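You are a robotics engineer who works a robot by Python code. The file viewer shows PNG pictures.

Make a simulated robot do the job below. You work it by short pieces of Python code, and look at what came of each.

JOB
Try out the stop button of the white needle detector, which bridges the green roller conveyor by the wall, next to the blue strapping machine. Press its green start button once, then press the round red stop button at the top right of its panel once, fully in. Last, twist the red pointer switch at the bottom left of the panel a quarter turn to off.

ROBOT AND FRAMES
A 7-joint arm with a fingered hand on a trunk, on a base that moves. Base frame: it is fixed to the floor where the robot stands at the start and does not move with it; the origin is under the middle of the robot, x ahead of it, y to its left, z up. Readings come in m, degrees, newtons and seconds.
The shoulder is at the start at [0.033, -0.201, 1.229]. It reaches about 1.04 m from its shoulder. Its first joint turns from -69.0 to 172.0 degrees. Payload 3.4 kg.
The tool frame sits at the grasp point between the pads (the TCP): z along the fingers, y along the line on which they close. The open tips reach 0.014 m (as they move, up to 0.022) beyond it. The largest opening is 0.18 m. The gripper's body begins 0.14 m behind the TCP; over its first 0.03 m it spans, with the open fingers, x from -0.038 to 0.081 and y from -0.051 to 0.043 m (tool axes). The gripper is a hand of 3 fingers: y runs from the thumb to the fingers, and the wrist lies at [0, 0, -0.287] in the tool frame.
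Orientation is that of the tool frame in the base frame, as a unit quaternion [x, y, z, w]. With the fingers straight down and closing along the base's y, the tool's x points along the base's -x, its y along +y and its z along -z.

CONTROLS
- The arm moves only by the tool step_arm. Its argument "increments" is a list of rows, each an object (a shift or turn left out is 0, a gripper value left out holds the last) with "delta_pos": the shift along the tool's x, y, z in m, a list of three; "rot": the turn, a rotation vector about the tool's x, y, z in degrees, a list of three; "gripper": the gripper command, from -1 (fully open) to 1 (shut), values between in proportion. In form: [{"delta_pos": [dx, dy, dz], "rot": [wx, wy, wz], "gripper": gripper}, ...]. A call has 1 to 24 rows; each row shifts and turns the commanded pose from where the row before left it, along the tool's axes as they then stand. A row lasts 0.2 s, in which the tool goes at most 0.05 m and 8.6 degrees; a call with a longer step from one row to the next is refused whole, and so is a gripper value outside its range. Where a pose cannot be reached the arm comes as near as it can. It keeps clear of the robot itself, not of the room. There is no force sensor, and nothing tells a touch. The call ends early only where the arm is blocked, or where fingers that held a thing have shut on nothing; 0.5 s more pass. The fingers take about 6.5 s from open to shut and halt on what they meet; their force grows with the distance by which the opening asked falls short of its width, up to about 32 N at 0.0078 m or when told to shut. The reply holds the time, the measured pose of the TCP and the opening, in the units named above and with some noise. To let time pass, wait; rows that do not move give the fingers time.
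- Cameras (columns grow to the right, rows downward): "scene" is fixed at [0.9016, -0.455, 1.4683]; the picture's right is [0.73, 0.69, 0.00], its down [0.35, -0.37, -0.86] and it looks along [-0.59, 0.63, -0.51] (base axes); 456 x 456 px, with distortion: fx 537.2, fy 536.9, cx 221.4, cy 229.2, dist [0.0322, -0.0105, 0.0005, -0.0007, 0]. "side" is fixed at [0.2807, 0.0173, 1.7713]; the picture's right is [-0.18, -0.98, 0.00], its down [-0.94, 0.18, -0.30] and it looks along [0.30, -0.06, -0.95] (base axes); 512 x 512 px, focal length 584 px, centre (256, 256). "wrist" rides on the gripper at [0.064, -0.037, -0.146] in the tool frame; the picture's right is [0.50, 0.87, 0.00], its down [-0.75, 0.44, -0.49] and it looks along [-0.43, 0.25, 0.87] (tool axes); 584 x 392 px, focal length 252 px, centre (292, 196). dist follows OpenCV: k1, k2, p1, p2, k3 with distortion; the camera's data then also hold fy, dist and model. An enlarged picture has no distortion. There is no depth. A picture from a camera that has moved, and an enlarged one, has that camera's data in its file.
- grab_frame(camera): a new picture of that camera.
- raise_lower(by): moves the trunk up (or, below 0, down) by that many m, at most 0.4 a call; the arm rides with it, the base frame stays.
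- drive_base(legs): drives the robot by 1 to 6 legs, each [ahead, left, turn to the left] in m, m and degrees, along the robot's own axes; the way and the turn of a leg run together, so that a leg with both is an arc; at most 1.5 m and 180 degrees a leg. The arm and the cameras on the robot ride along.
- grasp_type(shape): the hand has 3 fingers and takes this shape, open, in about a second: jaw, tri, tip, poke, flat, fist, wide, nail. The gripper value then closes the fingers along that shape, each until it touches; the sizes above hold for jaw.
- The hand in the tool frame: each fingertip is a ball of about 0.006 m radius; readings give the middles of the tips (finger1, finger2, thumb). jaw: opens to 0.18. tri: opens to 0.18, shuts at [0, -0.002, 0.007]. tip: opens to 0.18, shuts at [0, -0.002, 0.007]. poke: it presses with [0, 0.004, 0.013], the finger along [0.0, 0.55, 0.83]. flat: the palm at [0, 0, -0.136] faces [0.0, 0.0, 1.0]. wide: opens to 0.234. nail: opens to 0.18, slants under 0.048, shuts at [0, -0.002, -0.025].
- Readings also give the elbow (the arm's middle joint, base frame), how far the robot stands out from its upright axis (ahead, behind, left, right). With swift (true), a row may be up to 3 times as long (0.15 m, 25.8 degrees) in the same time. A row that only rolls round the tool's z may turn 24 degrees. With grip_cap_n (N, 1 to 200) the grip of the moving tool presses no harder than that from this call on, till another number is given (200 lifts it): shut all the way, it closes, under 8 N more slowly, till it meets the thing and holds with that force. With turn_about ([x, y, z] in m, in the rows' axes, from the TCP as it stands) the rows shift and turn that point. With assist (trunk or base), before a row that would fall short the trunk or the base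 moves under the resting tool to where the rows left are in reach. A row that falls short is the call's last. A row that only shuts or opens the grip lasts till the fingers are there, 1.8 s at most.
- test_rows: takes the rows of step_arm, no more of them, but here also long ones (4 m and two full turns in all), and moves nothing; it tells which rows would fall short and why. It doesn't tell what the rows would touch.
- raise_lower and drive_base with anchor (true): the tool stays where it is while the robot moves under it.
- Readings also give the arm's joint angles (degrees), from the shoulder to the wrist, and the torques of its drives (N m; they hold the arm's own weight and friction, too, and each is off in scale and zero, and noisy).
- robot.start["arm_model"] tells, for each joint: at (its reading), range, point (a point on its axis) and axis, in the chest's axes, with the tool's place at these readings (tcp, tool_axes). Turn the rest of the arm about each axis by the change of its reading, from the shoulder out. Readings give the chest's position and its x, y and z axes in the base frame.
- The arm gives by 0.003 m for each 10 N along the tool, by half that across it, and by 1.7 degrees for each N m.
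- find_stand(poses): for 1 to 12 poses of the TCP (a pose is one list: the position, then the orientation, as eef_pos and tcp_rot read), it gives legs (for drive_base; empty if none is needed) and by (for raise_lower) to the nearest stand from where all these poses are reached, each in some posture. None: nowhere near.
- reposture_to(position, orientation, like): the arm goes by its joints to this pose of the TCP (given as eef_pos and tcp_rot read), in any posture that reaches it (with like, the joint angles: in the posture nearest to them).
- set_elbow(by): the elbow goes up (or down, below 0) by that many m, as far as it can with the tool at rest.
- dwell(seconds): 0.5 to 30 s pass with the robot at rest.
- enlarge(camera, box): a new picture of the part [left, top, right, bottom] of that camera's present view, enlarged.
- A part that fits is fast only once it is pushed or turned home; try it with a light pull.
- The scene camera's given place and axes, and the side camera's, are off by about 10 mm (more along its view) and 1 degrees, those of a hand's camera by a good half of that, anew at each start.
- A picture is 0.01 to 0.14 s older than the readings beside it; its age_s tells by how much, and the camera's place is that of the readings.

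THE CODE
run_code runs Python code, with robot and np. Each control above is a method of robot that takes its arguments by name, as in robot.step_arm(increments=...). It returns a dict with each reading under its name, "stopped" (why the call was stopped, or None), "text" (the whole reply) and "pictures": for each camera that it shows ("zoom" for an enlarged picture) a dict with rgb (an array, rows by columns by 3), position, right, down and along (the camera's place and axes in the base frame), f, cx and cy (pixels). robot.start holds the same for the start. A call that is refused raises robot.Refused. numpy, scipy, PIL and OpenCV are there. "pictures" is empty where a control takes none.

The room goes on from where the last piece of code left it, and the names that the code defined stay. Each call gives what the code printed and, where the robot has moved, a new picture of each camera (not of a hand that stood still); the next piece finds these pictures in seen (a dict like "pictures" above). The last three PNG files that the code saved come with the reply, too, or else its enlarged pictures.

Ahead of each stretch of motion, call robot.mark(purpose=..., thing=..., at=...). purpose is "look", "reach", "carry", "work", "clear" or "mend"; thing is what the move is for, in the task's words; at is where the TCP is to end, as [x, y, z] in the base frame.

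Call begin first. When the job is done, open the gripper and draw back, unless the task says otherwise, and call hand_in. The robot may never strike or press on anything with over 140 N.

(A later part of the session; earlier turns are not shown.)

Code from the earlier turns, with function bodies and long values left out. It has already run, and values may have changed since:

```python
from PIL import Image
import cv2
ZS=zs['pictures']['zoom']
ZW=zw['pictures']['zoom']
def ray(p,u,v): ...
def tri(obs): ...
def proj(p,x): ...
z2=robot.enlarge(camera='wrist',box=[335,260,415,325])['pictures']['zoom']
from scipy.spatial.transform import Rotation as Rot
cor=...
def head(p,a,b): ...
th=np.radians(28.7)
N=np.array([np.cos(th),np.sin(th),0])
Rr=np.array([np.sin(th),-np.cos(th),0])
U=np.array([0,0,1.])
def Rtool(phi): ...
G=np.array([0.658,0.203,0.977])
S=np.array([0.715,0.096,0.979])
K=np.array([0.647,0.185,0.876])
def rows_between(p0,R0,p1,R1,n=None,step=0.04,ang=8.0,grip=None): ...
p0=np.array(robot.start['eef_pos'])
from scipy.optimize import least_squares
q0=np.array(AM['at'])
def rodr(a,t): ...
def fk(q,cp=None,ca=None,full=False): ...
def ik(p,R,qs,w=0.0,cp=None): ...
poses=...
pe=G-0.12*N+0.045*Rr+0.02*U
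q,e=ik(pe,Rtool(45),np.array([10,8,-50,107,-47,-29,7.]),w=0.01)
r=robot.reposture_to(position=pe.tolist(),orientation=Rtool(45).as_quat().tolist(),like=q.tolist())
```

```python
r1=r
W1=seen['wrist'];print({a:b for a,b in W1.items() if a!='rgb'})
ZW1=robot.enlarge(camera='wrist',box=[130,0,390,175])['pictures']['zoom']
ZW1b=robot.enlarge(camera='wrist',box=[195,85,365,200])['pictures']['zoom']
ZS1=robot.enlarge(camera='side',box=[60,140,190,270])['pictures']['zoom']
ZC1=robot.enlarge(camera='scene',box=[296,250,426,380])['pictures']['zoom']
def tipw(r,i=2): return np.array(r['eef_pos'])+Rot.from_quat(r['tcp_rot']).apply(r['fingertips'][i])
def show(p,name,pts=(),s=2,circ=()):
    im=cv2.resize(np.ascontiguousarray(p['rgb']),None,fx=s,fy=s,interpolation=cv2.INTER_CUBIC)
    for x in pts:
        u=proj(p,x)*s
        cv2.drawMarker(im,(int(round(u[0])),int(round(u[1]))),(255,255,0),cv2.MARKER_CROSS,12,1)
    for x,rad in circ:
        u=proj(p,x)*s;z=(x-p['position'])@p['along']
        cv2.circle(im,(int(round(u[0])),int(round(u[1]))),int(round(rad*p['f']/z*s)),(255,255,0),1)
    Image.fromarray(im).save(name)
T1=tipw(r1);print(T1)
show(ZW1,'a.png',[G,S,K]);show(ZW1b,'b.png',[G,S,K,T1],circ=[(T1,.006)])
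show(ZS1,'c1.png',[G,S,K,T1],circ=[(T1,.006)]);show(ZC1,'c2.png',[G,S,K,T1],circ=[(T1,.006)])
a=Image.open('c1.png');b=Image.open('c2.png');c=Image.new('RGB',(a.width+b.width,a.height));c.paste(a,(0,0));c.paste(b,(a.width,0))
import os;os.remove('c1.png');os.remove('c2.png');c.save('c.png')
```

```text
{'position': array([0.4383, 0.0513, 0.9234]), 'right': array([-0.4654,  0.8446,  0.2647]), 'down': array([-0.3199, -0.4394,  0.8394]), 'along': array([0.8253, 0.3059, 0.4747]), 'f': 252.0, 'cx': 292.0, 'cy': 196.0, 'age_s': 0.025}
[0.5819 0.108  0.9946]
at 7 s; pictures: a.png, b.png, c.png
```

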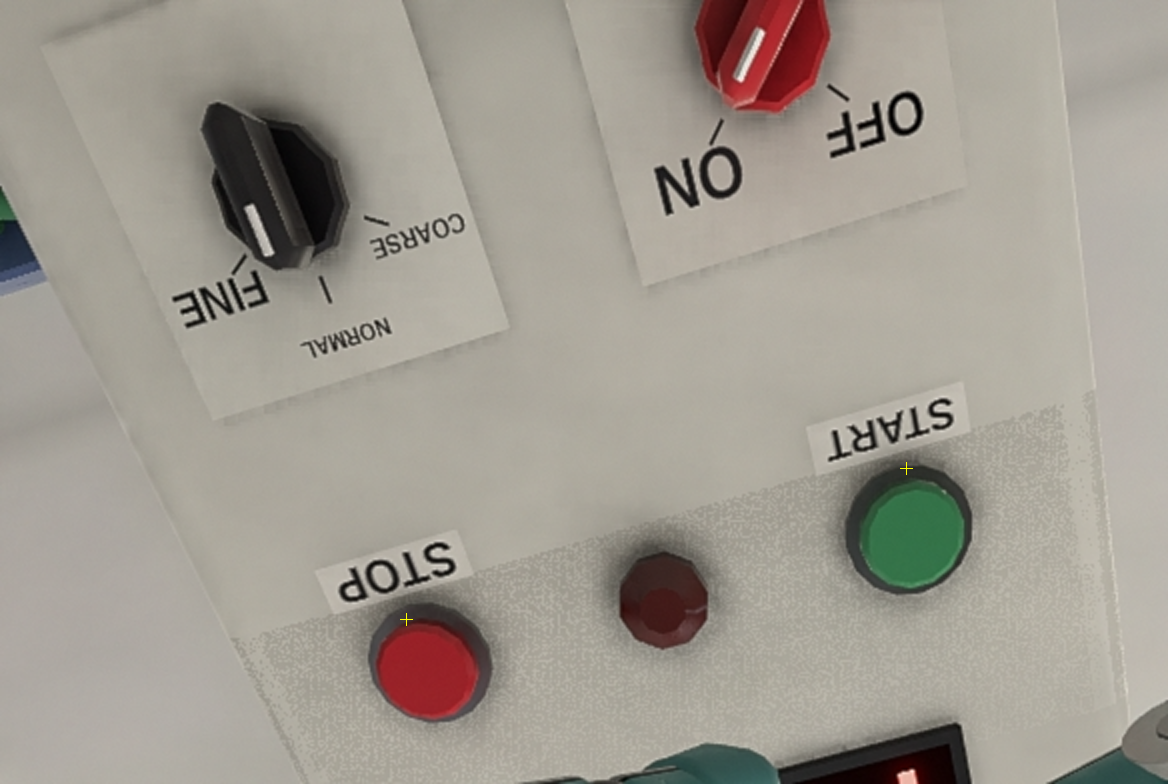

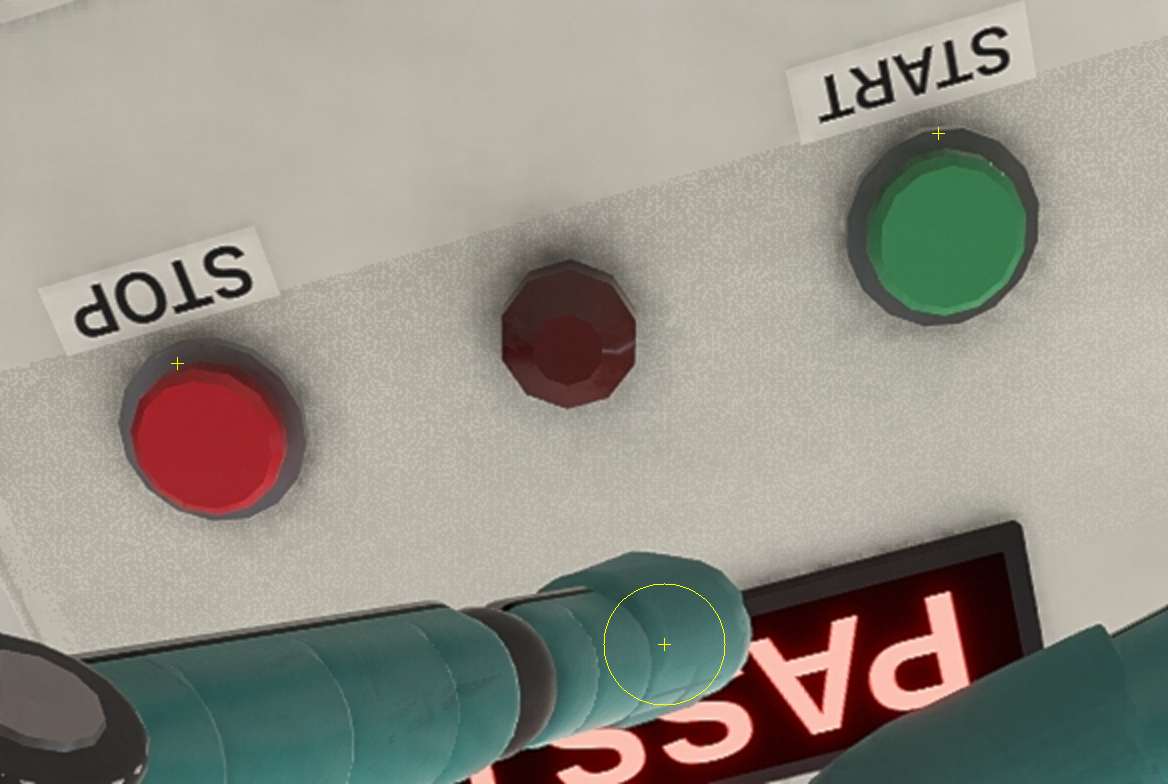

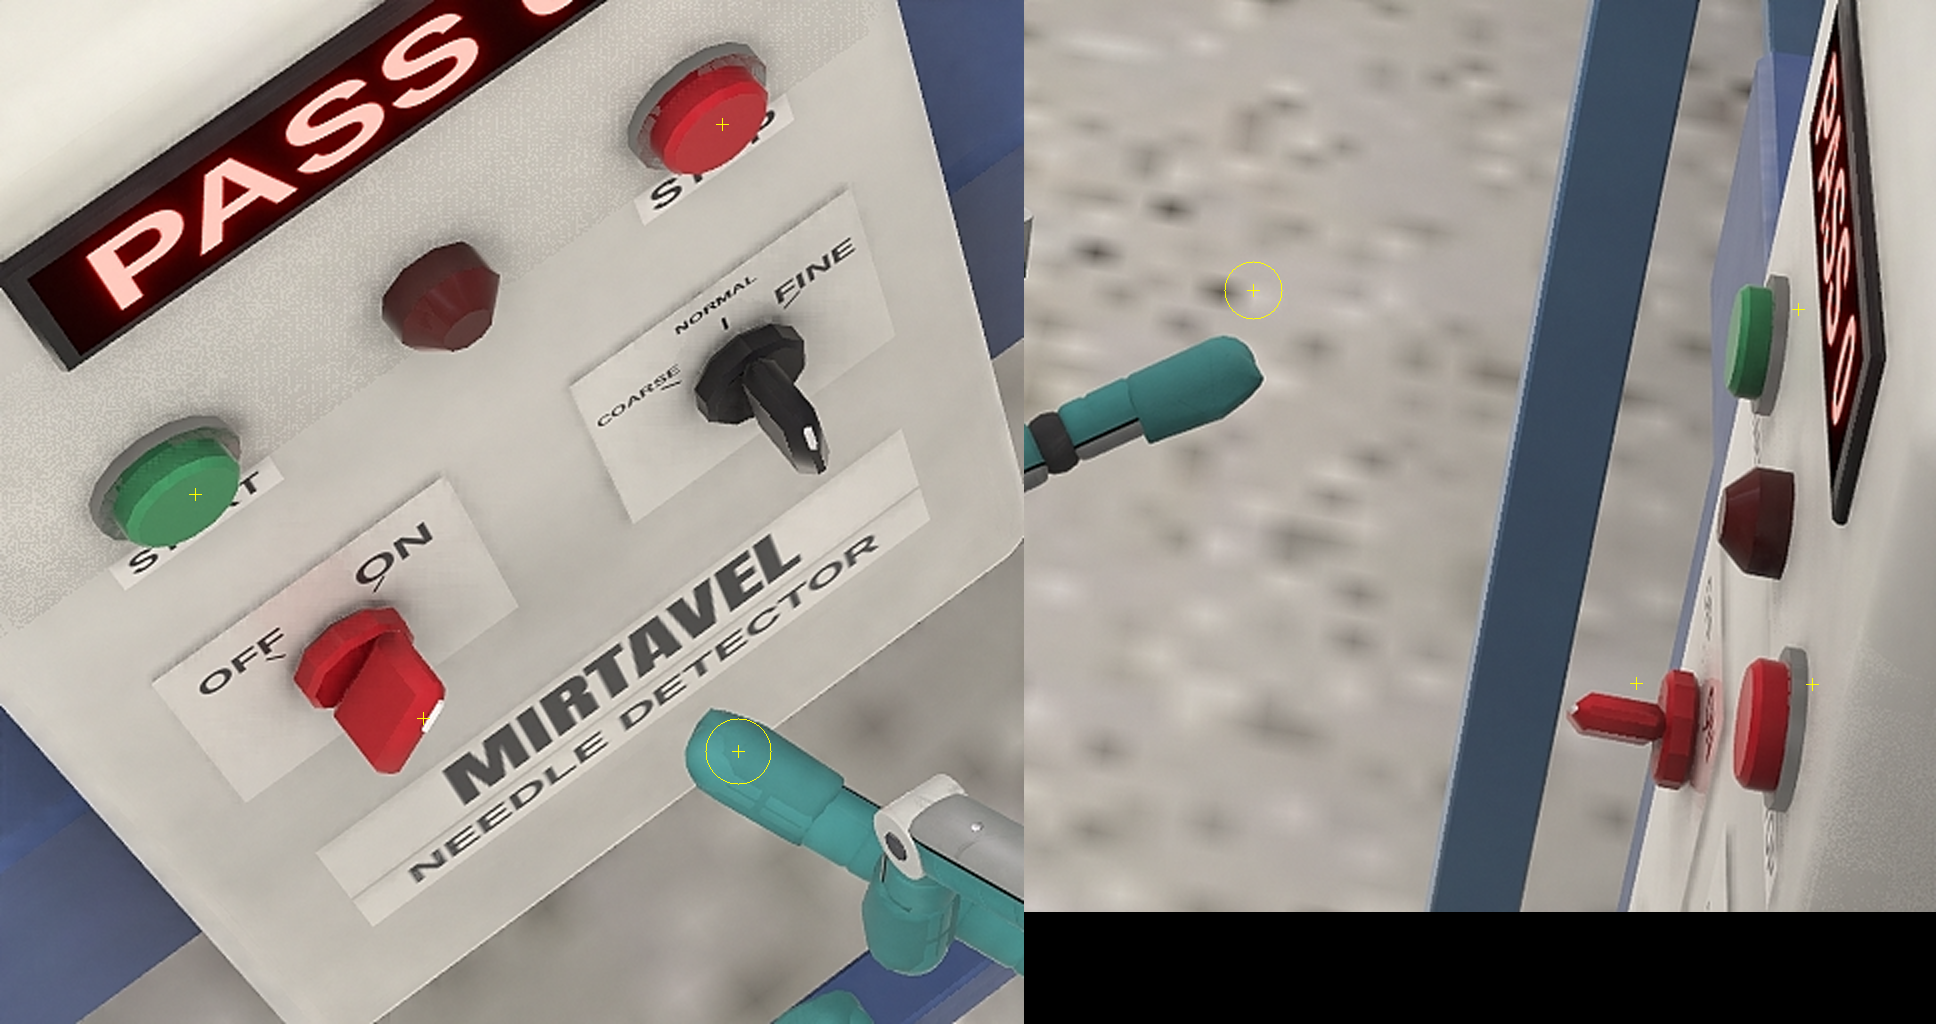

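```python
OBS=[] # (cam kind, pic, name, u, v, sigma_px)
def add(kind,p,d,s=1,sig=1.5):
    for k,(u,v) in d.items(): OBS.append((kind,p,k,u/s,v/s,sig))
add('side',ZS,{k:v[0] for k,v in cor.items()});add('wrist',ZW,{k:v[1] for k,v in cor.items()},sig=2)
add('wrist',ZW,{'G':(368,236),'S':(208,236)})
add('wrist',z2,{'G':(385,320),'S':(63,317),'L':(227,310),'rTL':(382,190),'rTR':(216,187),'rBR':(177,62),'bTL':(143,187),'bBL':(111,61),'wr':(279,87),'wb':(54,88),'tN':(52,153),'tOFF':(314,147),'tON':(255,148),'gBL':(398,267),'gBR':(310,266),'sBL':(94,265),'sBR':(5,264)},sig=2)
add('wrist',ZW1,{'G':(913,536),'S':(427,671),'L':(663,611),'bTL':(509,328),'bTR':(214,419),'bBR':(42,47),'rTL':(967,186),'rTR':(644,286),'tOFF':(838.5,93),'tON':(716.5,132.5),'tN':(325.5,289.5),'wb':(259,230),'wr':(749,55)},s=2,sig=1.2)
add('wrist',ZW1b,{'gBL':(1024,2),'gTL':(1036,78),'gTR':(802,143),'gBR':(786,70),'sBL':(256,227),'sTL':(279,294),'sBR':(39,290),'dBL':(1018,521),'G':(950,238),'S':(206,442)},s=2)
add('side',ZS1,{'G':(184,503),'S':(722,133),'L':(470,329),'bTL':(570,385),'bTR':(849,186),'bBR':(895,336),'bBL':(633,523),'rTL':(152,682),'rTR':(442,477),'rBR':(518,605),'rBL':(246,802),'gBL':(126,589),'gBR':(284,479),'gTL':(109,569),'gTR':(271,457),'sBL':(643,223),'sBR':(793,118),'sTL':(634,203),'wb':(811,437),'wr':(433,716),'tN':(725,323),'tOFF':(275,657),'tON':(379,583),'dBL':(68,371)},s=2)
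add('scene',ZC1,{'G':(711,341),'S':(723,724),'L':(698,522),'wr':(549,713)},s=2,sig=2)
FIX={'T1':T1,'f1_0':tipw(robot.start,0),'f2_0':tipw(robot.start,1),'th_0':tipw(robot.start,2)}
add('side',ZS1,{'T1':(724,746)},s=2,sig=6);add('scene',ZC1,{'T1':(210,372)},s=2,sig=5);add('wrist',ZW1b,{'T1':(680,625)},s=2,sig=12)
SP=robot.start['pictures']
for k in FIX: print(k,[proj(SP[c],FIX[k])*2 for c in ('side','scene','wrist')])
add('side',SP['side'],{'f2_0':(773,437),'f1_0':(866,757)},s=2,sig=2.5)
add('scene',SP['scene'],{'f2_0':(236.5,447)},s=2,sig=2.5)
PLANE=['rTL','rTR','rBR','rBL','bTL','bTR','bBR','bBL','nTL','nTR','nBR','nBL','gBL','gBR','gTL','gTR','sBL','sBR','sTL','tN','tOFF','tON']
def corr(p,e):
    M=np.c_[p['right'],p['down'],p['along']];M2=M@Rot.from_rotvec(e[3:]).as_matrix()
    o=dict(p);o['position']=p['position']+M@e[:3];o['right'],o['down'],o['along']=M2.T;return o
def BA(verbose=True):
    names=sorted({o[2] for o in OBS if o[2] not in FIX})
    x0=[tri([(o[1],o[3],o[4]) for o in OBS if o[2]==n])[0] for n in names]
    kinds=['wrist','side','scene']
    def un(x): return {k:x[6*i:6*i+6] for i,k in enumerate(kinds)},x[18],x[19],{**FIX,**{n:x[20+3*i:23+3*i] for i,n in enumerate(names)}}
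    def f(x):
        E,t,d,Pn=un(x);res=[];cache={}
        for kind,p,k,u,v,sg in OBS:
            if id(p) not in cache: cache[id(p)]=corr(p,E[kind])
            res+=list((proj(cache[id(p)],Pn[k])-[u,v])/sg)
        n=np.array([np.cos(t),np.sin(t),0])
        res+=[(Pn[k]@n-d)/0.0005 for k in PLANE]
        res+=[(Pn['G']-Pn['S'])@n/0.0003,(Pn['G']-Pn['S'])[2]/0.0004,(Pn['rTL']-Pn['bTR'])[2]/0.0006]
        for k,s_ in zip(kinds,(0.55,1,1)): res+=list(E[k][:3]/(np.array([.007,.007,.012])*s_))+list(E[k][3:]/np.radians(0.7*s_))
        return np.array(res)
    x=np.r_[np.zeros(18),th,0.683,np.ravel(x0)]
    r=least_squares(f,x,loss='soft_l1',x_scale=0.01)
    E,t,d,Pn=un(r.x);C=np.linalg.inv(r.jac.T@r.jac);sd=np.sqrt(np.diag(C))
    n=np.array([np.cos(t),np.sin(t),0]);rr=np.array([n[1],-n[0],0])
    if verbose:
        print('cost',r.cost,'heading',np.degrees(t),np.degrees(sd[18]),'d',d,sd[19])
        for k in kinds: print(k,E[k][:3],np.degrees(E[k][3:]))
        for i,k in enumerate(names):
            if k in('G','S','L','wr','wb','tON','tOFF','tN','rTL','rTR','rBL','rBR'): print(k,Pn[k],sd[20+3*i:23+3*i],'right',round(Pn[k]@rr,4),'out',round(d-Pn[k]@n,4))
        for i,o in enumerate(OBS):
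            e=r.fun[2*i:2*i+2]
            if np.abs(e).max()>2 or o[2] in FIX: print('  res',o[0],o[2],e*o[5])
    return E,t,d,Pn
E,t_,D,Pn=BA()
```

```text
T1 [array([307.3019, 470.5466]), array([656.5878, 582.1774]), array([763.8296, 566.3333])]
f1_0 [array([864.363 , 755.2438]), array([ 78.1496, 332.9505]), array([870.6003, 208.665 ])]
f2_0 [array([776.6771, 442.8166]), array([241.4642, 420.5686]), array([581.811 , 562.9272])]
th_0 [array([1089.1274,  542.5419]), array([-94.2206, 466.6271]), array([288.0637, 207.808 ])]
cost 33.51793055988671 heading 28.457413457064817 0.25644301520765195 d 0.6738445045695073 0.0018518114949033272
wrist [-0.0029  0.0025 -0.0074] [0.3766 0.5718 0.1454]
side [-0.0023  0.0042  0.0042] [0.3278 0.3019 0.0569]
scene [ 0.0005 -0.0079 -0.0021] [ 0.666   0.2998 -0.2645]
G [0.6506 0.1985 0.9889] [0.0015 0.0016 0.0017] right 0.1355 out 0.0073
L [0.6757 0.1435 0.9888] [0.0015 0.0015 0.0018] right 0.1958 out 0.0114
S [0.7078 0.0928 0.9889] [0.0015 0.0014 0.0018] right 0.2557 out 0.0074
rBL [0.645  0.2239 0.8541] [0.0017 0.0019 0.0029] right 0.1105 out 0.0001
rBR [0.6785 0.1622 0.8538] [0.0017 0.0017 0.0027] right 0.1807 out -0.0
rTL [0.6454 0.2233 0.9238] [0.0017 0.0017 0.002 ] right 0.1112 out -0.0
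rTR [0.6784 0.1623 0.9237] [0.0016 0.0016 0.002 ] right 0.1806 out 0.0001
tN [0.7095 0.1048 0.9067] [0.0017 0.0015 0.0021] right 0.2459 out 0.0001
tOFF [0.6558 0.204  0.9015] [0.0016 0.0017 0.0021] right 0.1332 out 0.0001
tON [0.6679 0.1818 0.9015] [0.0016 0.0016 0.0021] right 0.1584 out 0.0
wb [0.6861 0.0921 0.8958] [0.0017 0.0015 0.0022] right 0.246 out 0.0267
wr [0.6403 0.1756 0.8939] [0.0017 0.0016 0.0021] right 0.1507 out 0.0272
  res side rTL [-0.0528  8.0986]
  res wrist rTL [-7.9188 -0.2931]
  res wrist rTR [ 5.4325 -0.5057]
  res wrist rBL [-7.2468  0.6124]
  res wrist bTR [9.756  1.3384]
  res side T1 [-1.385   3.7033]
  res scene T1 [-3.5023  1.0829]
  res wrist T1 [-2.6457  5.8085]
  res side f2_0 [1.5754 1.9831]
  res side f1_0 [-0.1922 -1.1711]
  res scene f2_0 [-0.4347 -0.0707]
at 7 s; pictures: none, as the robot has not moved
```

```python
def setframe(t):
    global N,Rr,th
    th=t;N=np.array([np.cos(t),np.sin(t),0]);Rr=np.array([np.sin(t),-np.cos(t),0])
setframe(t_);G=Pn['G'];S=Pn['S']
def cur(r): return np.array(r['eef_pos']),Rot.from_quat(r['tcp_rot'])
def rows_path(p,R,way,grips=None):
    out=[]
    for i,(p1,R1) in enumerate(way):
        d={'delta_pos':R.inv().apply(p1-p).tolist(),'rot':np.degrees((R.inv()*R1).as_rotvec()).tolist()}
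        if grips is not None: d['gripper']=float(grips[i])
        out.append(d);p,R=p1,R1
    return out
def bez(ctrl,Ra,Rb,n):
    from math import comb
    ctrl=np.array(ctrl);m=len(ctrl)-1;rv=(Ra.inv()*Rb).as_rotvec();out=[]
    for i in range(1,n+1):
        t=i/n;s=0.5*t+0.5*(3*t*t-2*t**3)
        out.append((sum(comb(m,k)*s**k*(1-s)**(m-k)*ctrl[k] for k in range(m+1)),Ra*Rot.from_rotvec(rv*s)))
    return out
p,R=cur(r1);tg=G-0.029*N
rows=rows_path(p,R,bez([p,G-0.07*N,tg],R,Rtool(45),6))
print(robot.test_rows(increments=rows)['text'])
r2=robot.step_arm(increments=rows);print(r2['text']);print(tg,np.array(r2['eef_pos'])-tg,np.degrees((Rtool(45).inv()*cur(r2)[1]).as_rotvec()))
def sheet(items,name,s=2):
    ims=[]
    for p,pts,circ in items:
        show(p,'/tmp/_t.png',pts,s,circ);ims.append(Image.open('/tmp/_t.png').copy())
    c=Image.new('RGB',(sum(i.width for i in ims),max(i.height for i in ims)));x=0
    for i in ims:c.paste(i,(x,0));x+=i.width
    c.save(name)
T2=tipw(r2)
ZW2=robot.enlarge(camera='wrist',box=[170,60,410,221])['pictures']['zoom']
ZS2=robot.enlarge(camera='side',box=[55,170,135,250])['pictures']['zoom']
ZC2=robot.enlarge(camera='scene',box=[350,262,426,338])['pictures']['zoom']
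show(corr(ZW2,E['wrist']),'a.png',[G,T2,Pn['L'],Pn['gBL'],Pn['gBR']],circ=[(T2,.006)])
sheet([(corr(ZS2,E['side']),[G,T2],[(T2,.006)]),(corr(ZC2,E['scene']),[G,T2],[(T2,.006)])],'b.png')
```

```text
every row is in reach
fingertips at the last pose, as now bent (base frame): [[0.577, 0.178, 0.987], [0.586, 0.161, 1.006], [0.632, 0.19, 0.991]]
time: 9.7
eef_pos: [0.6252, 0.1853, 0.9901]
tcp_rot: [0.102, 0.701, 0.42, 0.566]
opening: 0.0
shape: poke
fingertips: [[0.0121, 0.0084, -0.0461], [-0.0147, 0.0085, -0.0456], [0.0003, -0.0002, 0.0079]]
joint angles: [70.9, 18.7, -112.4, 103.1, -38.0, -67.7, 68.3]
joint torques: [13.31, -1.58, 10.13, 3.24, -0.4, -0.59, -0.05]
elbow: [0.3784, -0.2972, 1.0808]
joints allow a turn about the tool's z of: [190.0, -270.0]
trunk travel left (down, up): [-0.336, 0.206]
robot x, y, heading: [0.0005, 0.001, -0.0]
stands out: [0.641, 0.288, 0.269, 0.37]
chest position: [0.0174, -0.0042, 1.2284]
chest axes: [[0.9988, 0.0001, -0.0481], [0.0, 1.0, 0.0024], [0.0481, -0.0024, 0.9988]]
[0.6251 0.1847 0.9889] [0.0001 0.0006 0.0012] [ 0.3171  0.0928 -0.1436]
at 10 s; pictures: scene, wrist, side, a.png, _t.png, b.png
```

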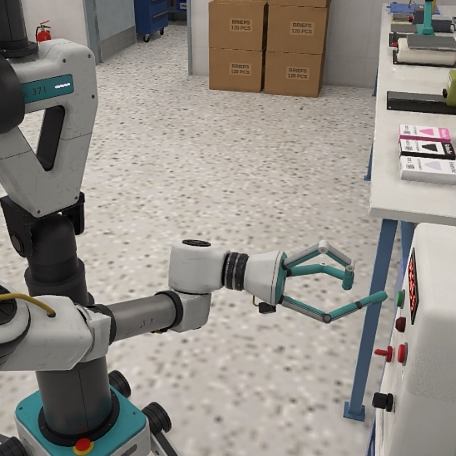

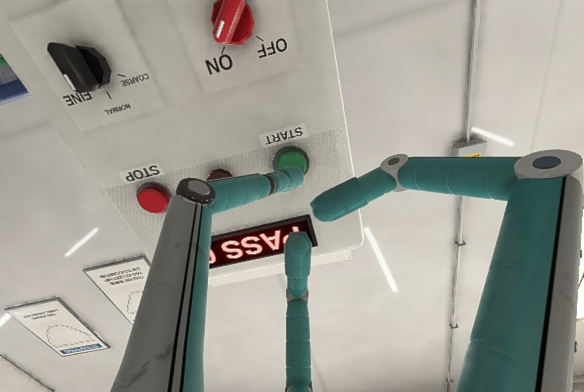

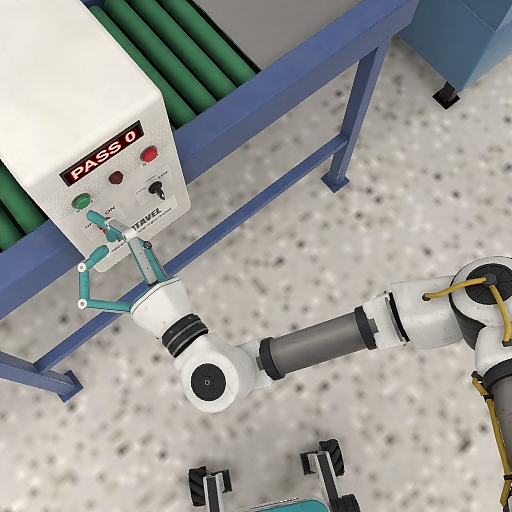

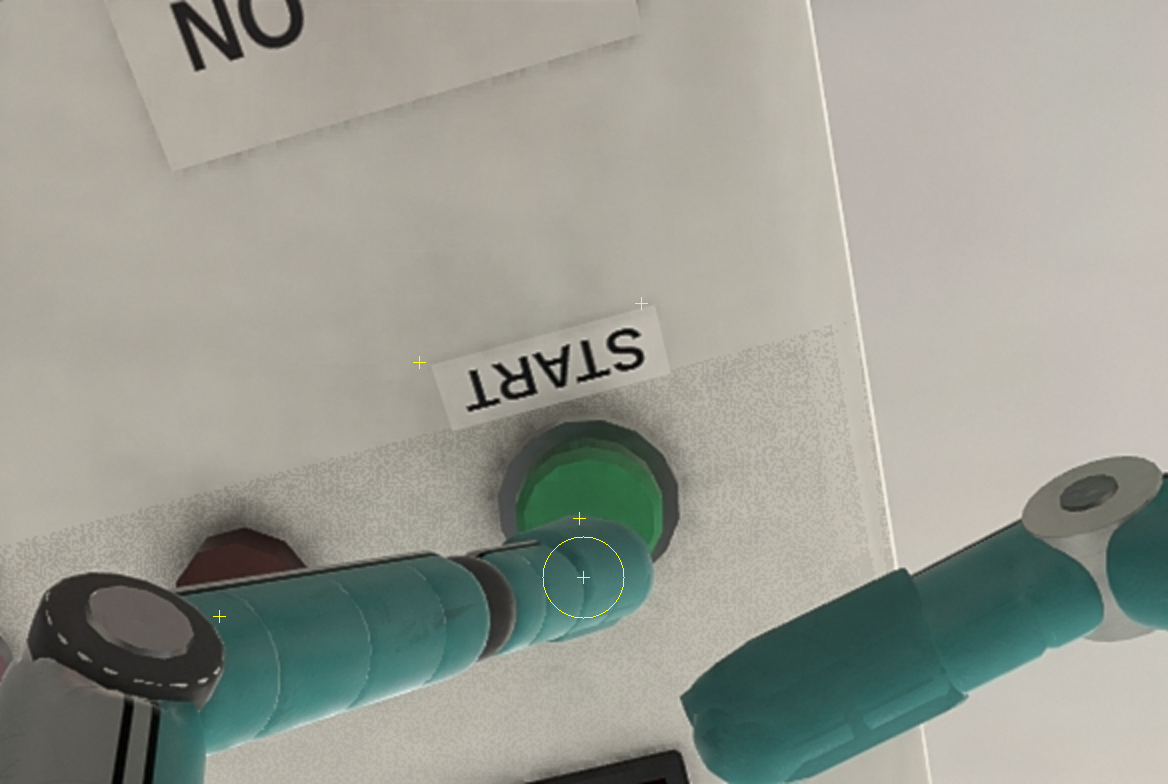

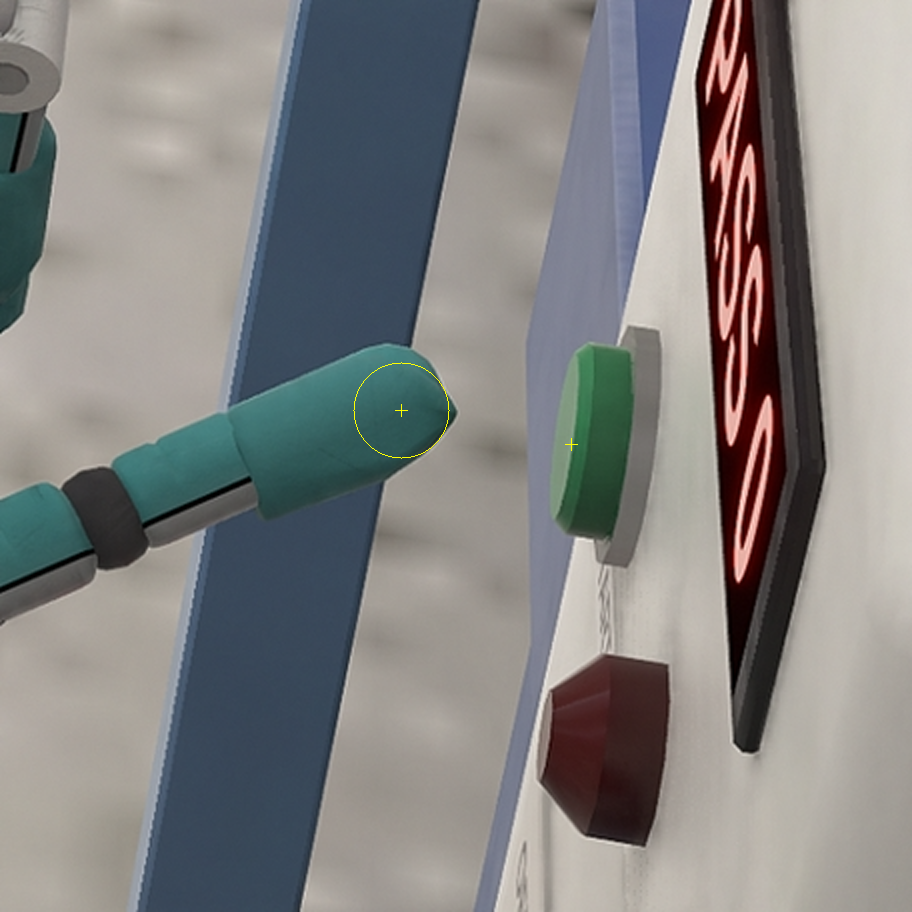

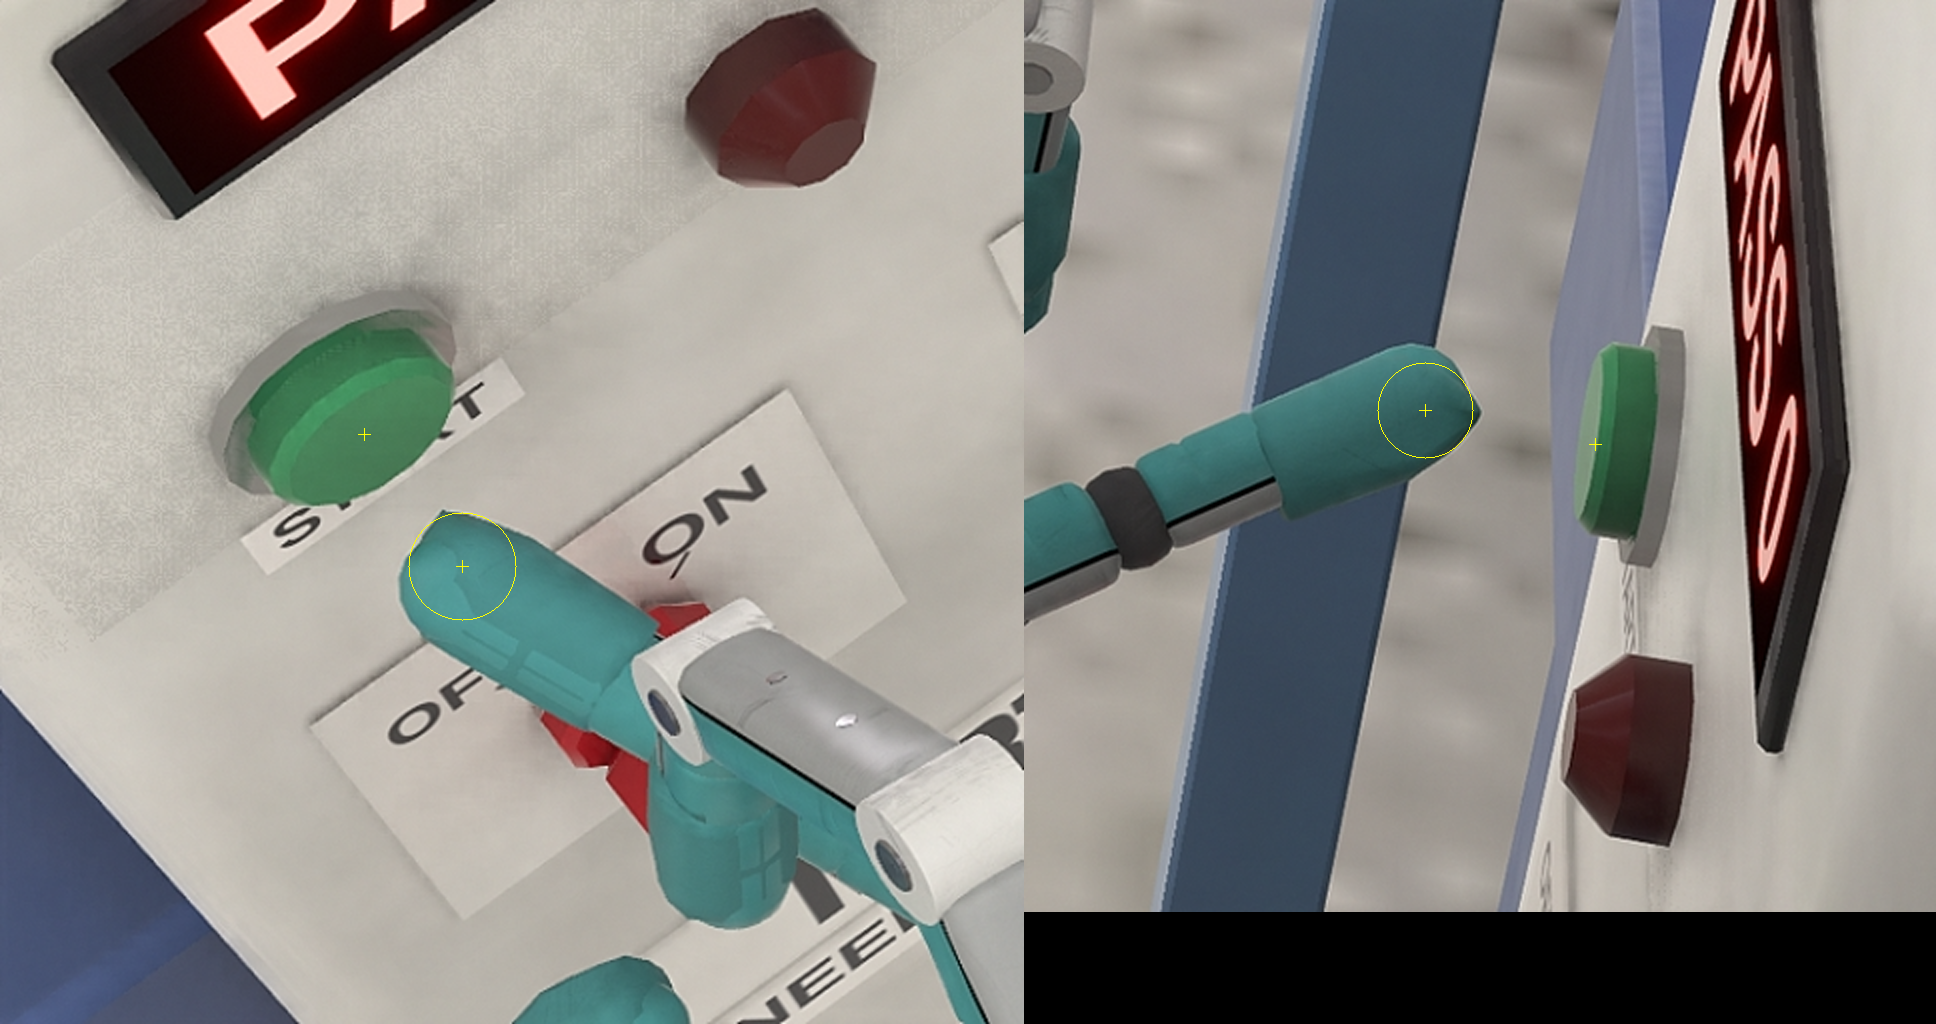

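```python
def img(p,pts=(),s=2,circ=()):
    im=cv2.resize(np.ascontiguousarray(p['rgb']),None,fx=s,fy=s,interpolation=cv2.INTER_CUBIC)
    for x in pts:
        u=proj(p,x)*s
        cv2.drawMarker(im,(int(round(u[0])),int(round(u[1]))),(255,255,0),cv2.MARKER_CROSS,12,1)
    for x,rad in circ:
        u=proj(p,x)*s;z=(x-p['position'])@p['along']
        cv2.circle(im,(int(round(u[0])),int(round(u[1]))),int(round(rad*p['f']/z*s)),(255,255,0),1)
    return Image.fromarray(im)
def sheet(items,name,s=2):
    ims=[img(p,pts,s,circ) for p,pts,circ in items]
    c=Image.new('RGB',(sum(i.width for i in ims),max(i.height for i in ims)));x=0
    for i in ims:c.paste(i,(x,0));x+=i.width
    c.save(name)
ZK2=robot.enlarge(camera='wrist',box=[165,0,305,94])['pictures']['zoom']
cp,cR=tg,Rtool(45)
way=[(cp+d*N-0.0012*U,cR) for d in (0.006,0.011,0.015,0.018,0.020)]
robot.mark(purpose='work',thing='green start button',at=way[-1][0].tolist())
r3=robot.step_arm(increments=rows_path(cp,cR,way));cp,cR=way[-1];print(r3['text']);print((cur(r3)[0]-cur(r2)[0])@N)
T3=tipw(r3)
ZS3=robot.enlarge(camera='side',box=[55,170,135,250])['pictures']['zoom']
ZC3=robot.enlarge(camera='scene',box=[350,262,426,338])['pictures']['zoom']
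sheet([(corr(ZS3,E['side']),[G,T3],[]),(corr(ZC3,E['scene']),[G,T3],[])],'b.png')
```

```text
time: 10.9
eef_pos: [0.6402, 0.1943, 0.9886]
tcp_rot: [0.102, 0.701, 0.42, 0.566]
opening: 0.0
shape: poke
fingertips: [[0.0121, 0.0084, -0.0461], [-0.0147, 0.0085, -0.0456], [-0.0003, 0.0016, 0.0066]]
joint angles: [71.5, 17.1, -112.3, 99.6, -37.3, -65.9, 69.7]
joint torques: [14.64, -1.67, 11.95, 2.02, -0.41, -0.21, -0.04]
elbow: [0.3794, -0.285, 1.0828]
joints allow a turn about the tool's z of: [190.0, -270.0]
trunk travel left (down, up): [-0.336, 0.206]
robot x, y, heading: [0.0005, 0.001, -0.0]
stands out: [0.656, 0.288, 0.269, 0.361]
chest position: [0.0164, -0.005, 1.2296]
chest axes: [[0.9989, 0.0, -0.0471], [0.0001, 1.0, 0.0029], [0.0471, -0.0029, 0.9989]]
0.017476121782011644
at 11 s; pictures: scene, wrist, side, b.png
```

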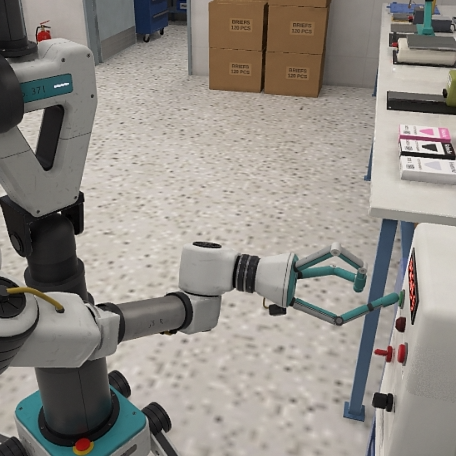

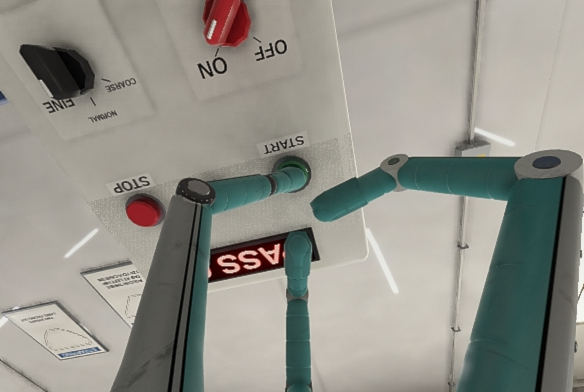

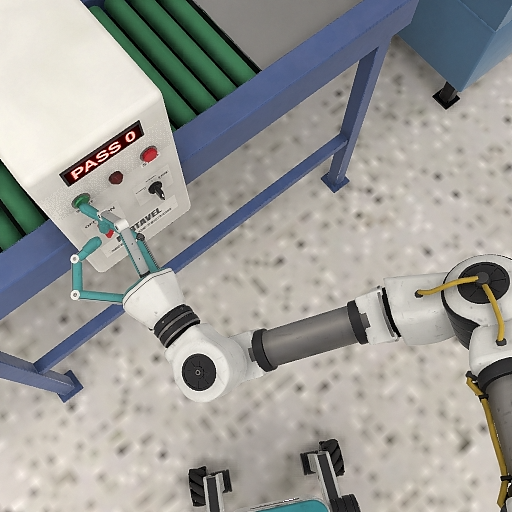

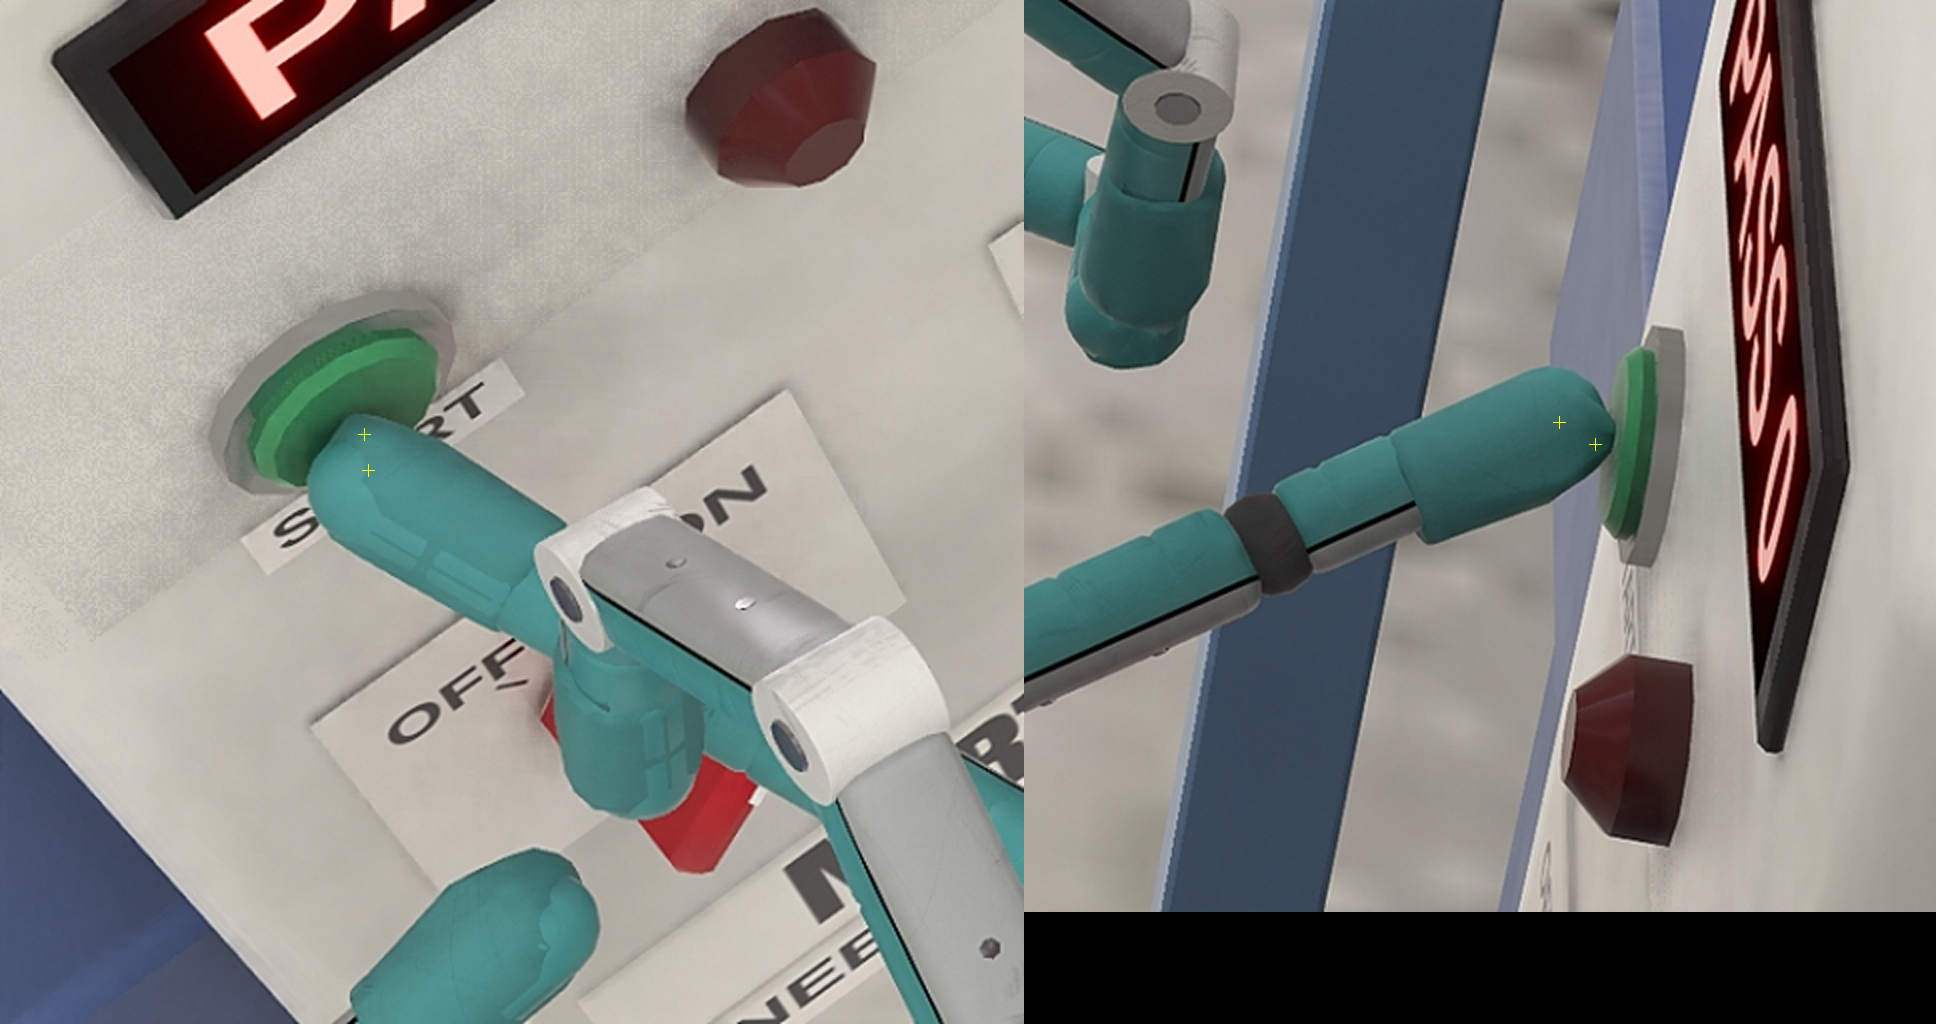

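```python
way=[(cp+0.0035*N,cR)]
robot.mark(purpose='work',thing='green start button',at=way[-1][0].tolist())
r4=robot.step_arm(increments=rows_path(cp,cR,way));cp,cR=way[-1];print(r4['text']);print((cur(r4)[0]-cur(r2)[0])@N,(tipw(r4)-tipw(r3))@N)
T4=tipw(r4)
ZS4=robot.enlarge(camera='side',box=[55,170,135,250])['pictures']['zoom']
ZC4=robot.enlarge(camera='scene',box=[350,262,426,338])['pictures']['zoom']
sheet([(corr(ZS4,E['side']),[G,T4],[]),(corr(ZC4,E['scene']),[G,T4],[])],'b.png')
def force(ra,rb):
    p,_,pts,axs=fk(np.array(rb['joint angles']),full=True);J=np.cross(axs,p-pts)
    dt=np.array(rb['joint torques'])-ra['joint torques'];return np.linalg.lstsq(J,dt,rcond=None)[0]
print(force(r2,r3)@N,force(r2,r4)@N)
```

```text
time: 12.5
eef_pos: [0.6407, 0.1943, 0.9885]
tcp_rot: [0.103, 0.702, 0.421, 0.566]
opening: 0.0
shape: poke
fingertips: [[0.0121, 0.0084, -0.0461], [-0.0147, 0.0085, -0.0456], [-0.0003, 0.0016, 0.0066]]
joint angles: [71.4, 16.9, -112.2, 99.4, -37.1, -65.7, 69.6]
joint torques: [15.76, -2.53, 13.72, 0.48, -0.24, -0.28, -0.02]
elbow: [0.383, -0.285, 1.0815]
joints allow a turn about the tool's z of: [190.0, -270.0]
trunk travel left (down, up): [-0.336, 0.206]
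robot x, y, heading: [0.0004, 0.001, -0.0]
stands out: [0.656, 0.288, 0.269, 0.361]
chest position: [0.0158, -0.0048, 1.2301]
chest axes: [[0.9989, 0.0001, -0.0463], [0.0001, 1.0, 0.0041], [0.0463, -0.0041, 0.9989]]
0.01791570754713101 0.0004406216531280988
5.716954510514137 13.128450909493294
at 13 s; pictures: scene, wrist, side, b.png
```

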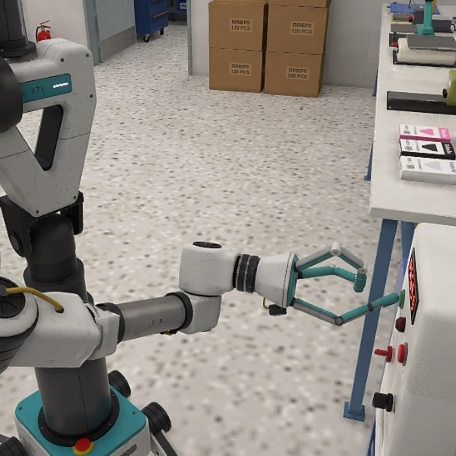

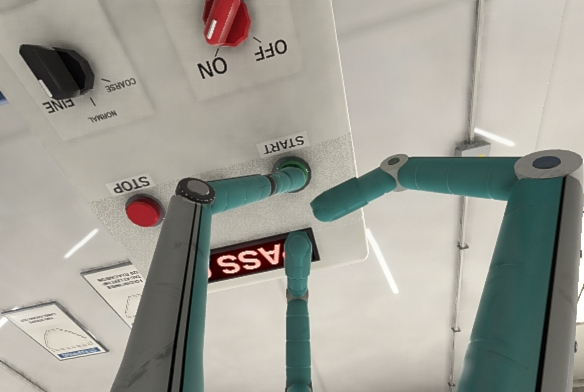

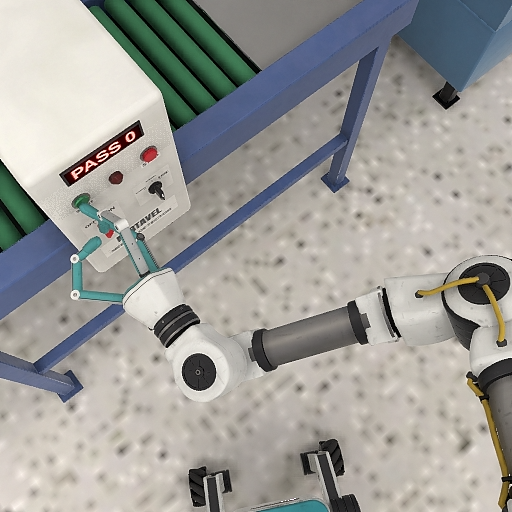

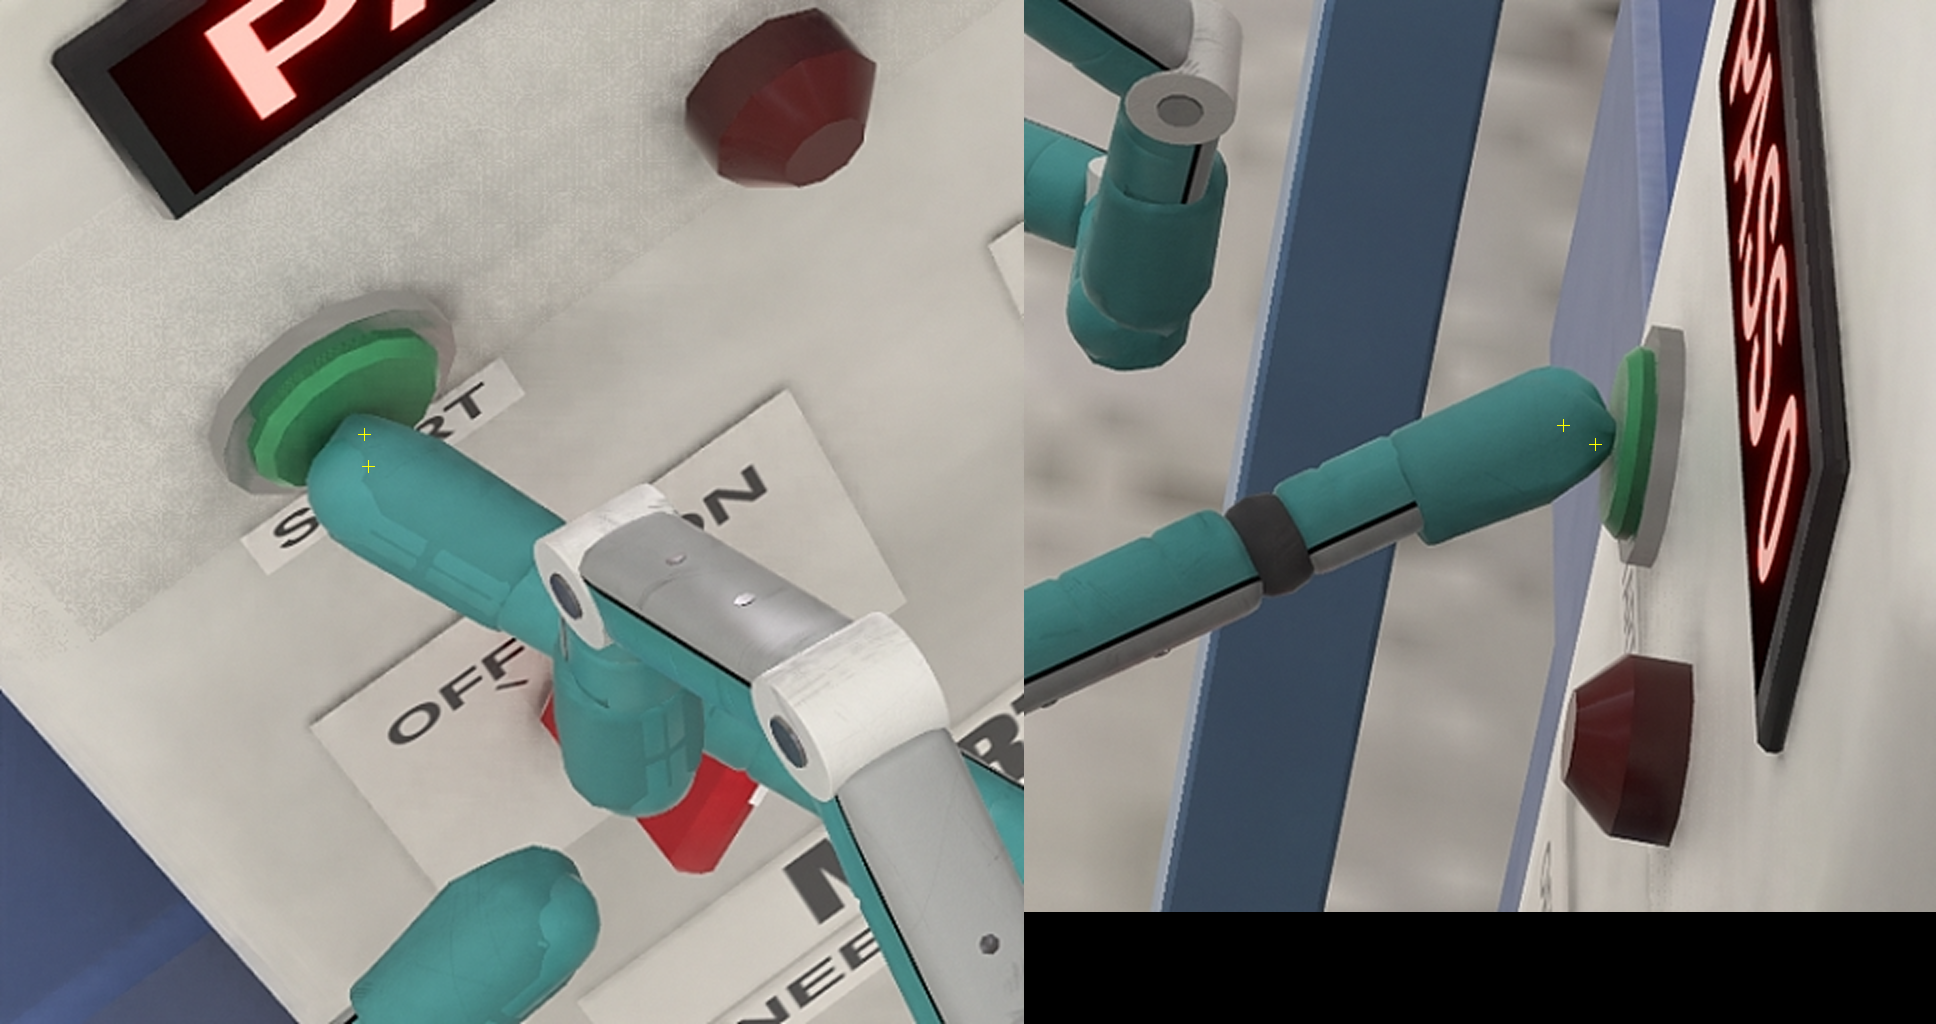

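```python
tg=S-0.029*N-0.0012*U
way=bez([cp,G-0.065*N-0.0012*U,S-0.075*N-0.0012*U,tg],cR,cR,9)
print([(round((w[0]-G)@Rr,3),round(-(w[0]-G)@N-0.014,3)) for w in way])
rows=rows_path(cp,cR,way);print(robot.test_rows(increments=rows)['text'])
robot.mark(purpose='reach',thing='round red stop button',at=tg.tolist())
r5=robot.step_arm(increments=rows);cp,cR=way[-1];print(r5['text']);e=cur(r5)[0]-tg;print(e@N,e@Rr,e[2])
T5=tipw(r5)
ZS5=robot.enlarge(camera='side',box=[110,120,190,200])['pictures']['zoom']
ZC5=robot.enlarge(camera='scene',box=[350,312,426,388])['pictures']['zoom']
ZW5=robot.enlarge(camera='wrist',box=[200,0,480,188])['pictures']['zoom']
sheet([(corr(ZS5,E['side']),[S,T5],[]),(corr(ZC5,E['scene']),[S,T5],[])],'b.png')
sheet([(corr(ZW5,E['wrist']),[S,T5,Pn['wr'],Pn['sBL'],Pn['sBR']],[])],'a.png')
```

```text
[(np.float64(0.002), np.float64(0.004)), (np.float64(0.01), np.float64(0.018)), (np.float64(0.025), np.float64(0.031)), (np.float64(0.048), np.float64(0.04)), (np.float64(0.072), np.float64(0.044)), (np.float64(0.095), np.float64(0.041)), (np.float64(0.11), np.float64(0.034)), (np.float64(0.118), np.float64(0.024)), (np.float64(0.12), np.float64(0.015))]
every row is in reach
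fingertips at the last pose, as now bent (base frame): [[0.634, 0.072, 0.987], [0.643, 0.055, 1.006], [0.688, 0.084, 0.99]]
time: 17.4
eef_pos: [0.6816, 0.0813, 0.9907]
tcp_rot: [0.102, 0.701, 0.421, 0.566]
opening: 0.0
shape: poke
fingertips: [[0.0121, 0.0084, -0.0461], [-0.0147, 0.0085, -0.0456], [-0.0002, 0.0, 0.0085]]
joint angles: [74.7, 32.5, -113.1, 102.2, -44.7, -55.5, 78.4]
joint torques: [13.97, -0.11, 10.7, 2.5, -0.16, -0.53, -0.03]
elbow: [0.352, -0.3836, 1.1121]
joints allow a turn about the tool's z of: [230.0, -270.0]
trunk travel left (down, up): [-0.336, 0.206]
robot x, y, heading: [0.0005, 0.001, -0.0]
stands out: [0.699, 0.288, 0.269, 0.466]
chest position: [0.0174, -0.0038, 1.229]
chest axes: [[0.9988, 0.0001, -0.048], [0.0001, 1.0, 0.0033], [0.048, -0.0033, 0.9988]]
0.0004991706585229117 -0.00235171602680905 0.003004566819485577
at 18 s; pictures: scene, wrist, side, b.png, a.png
```

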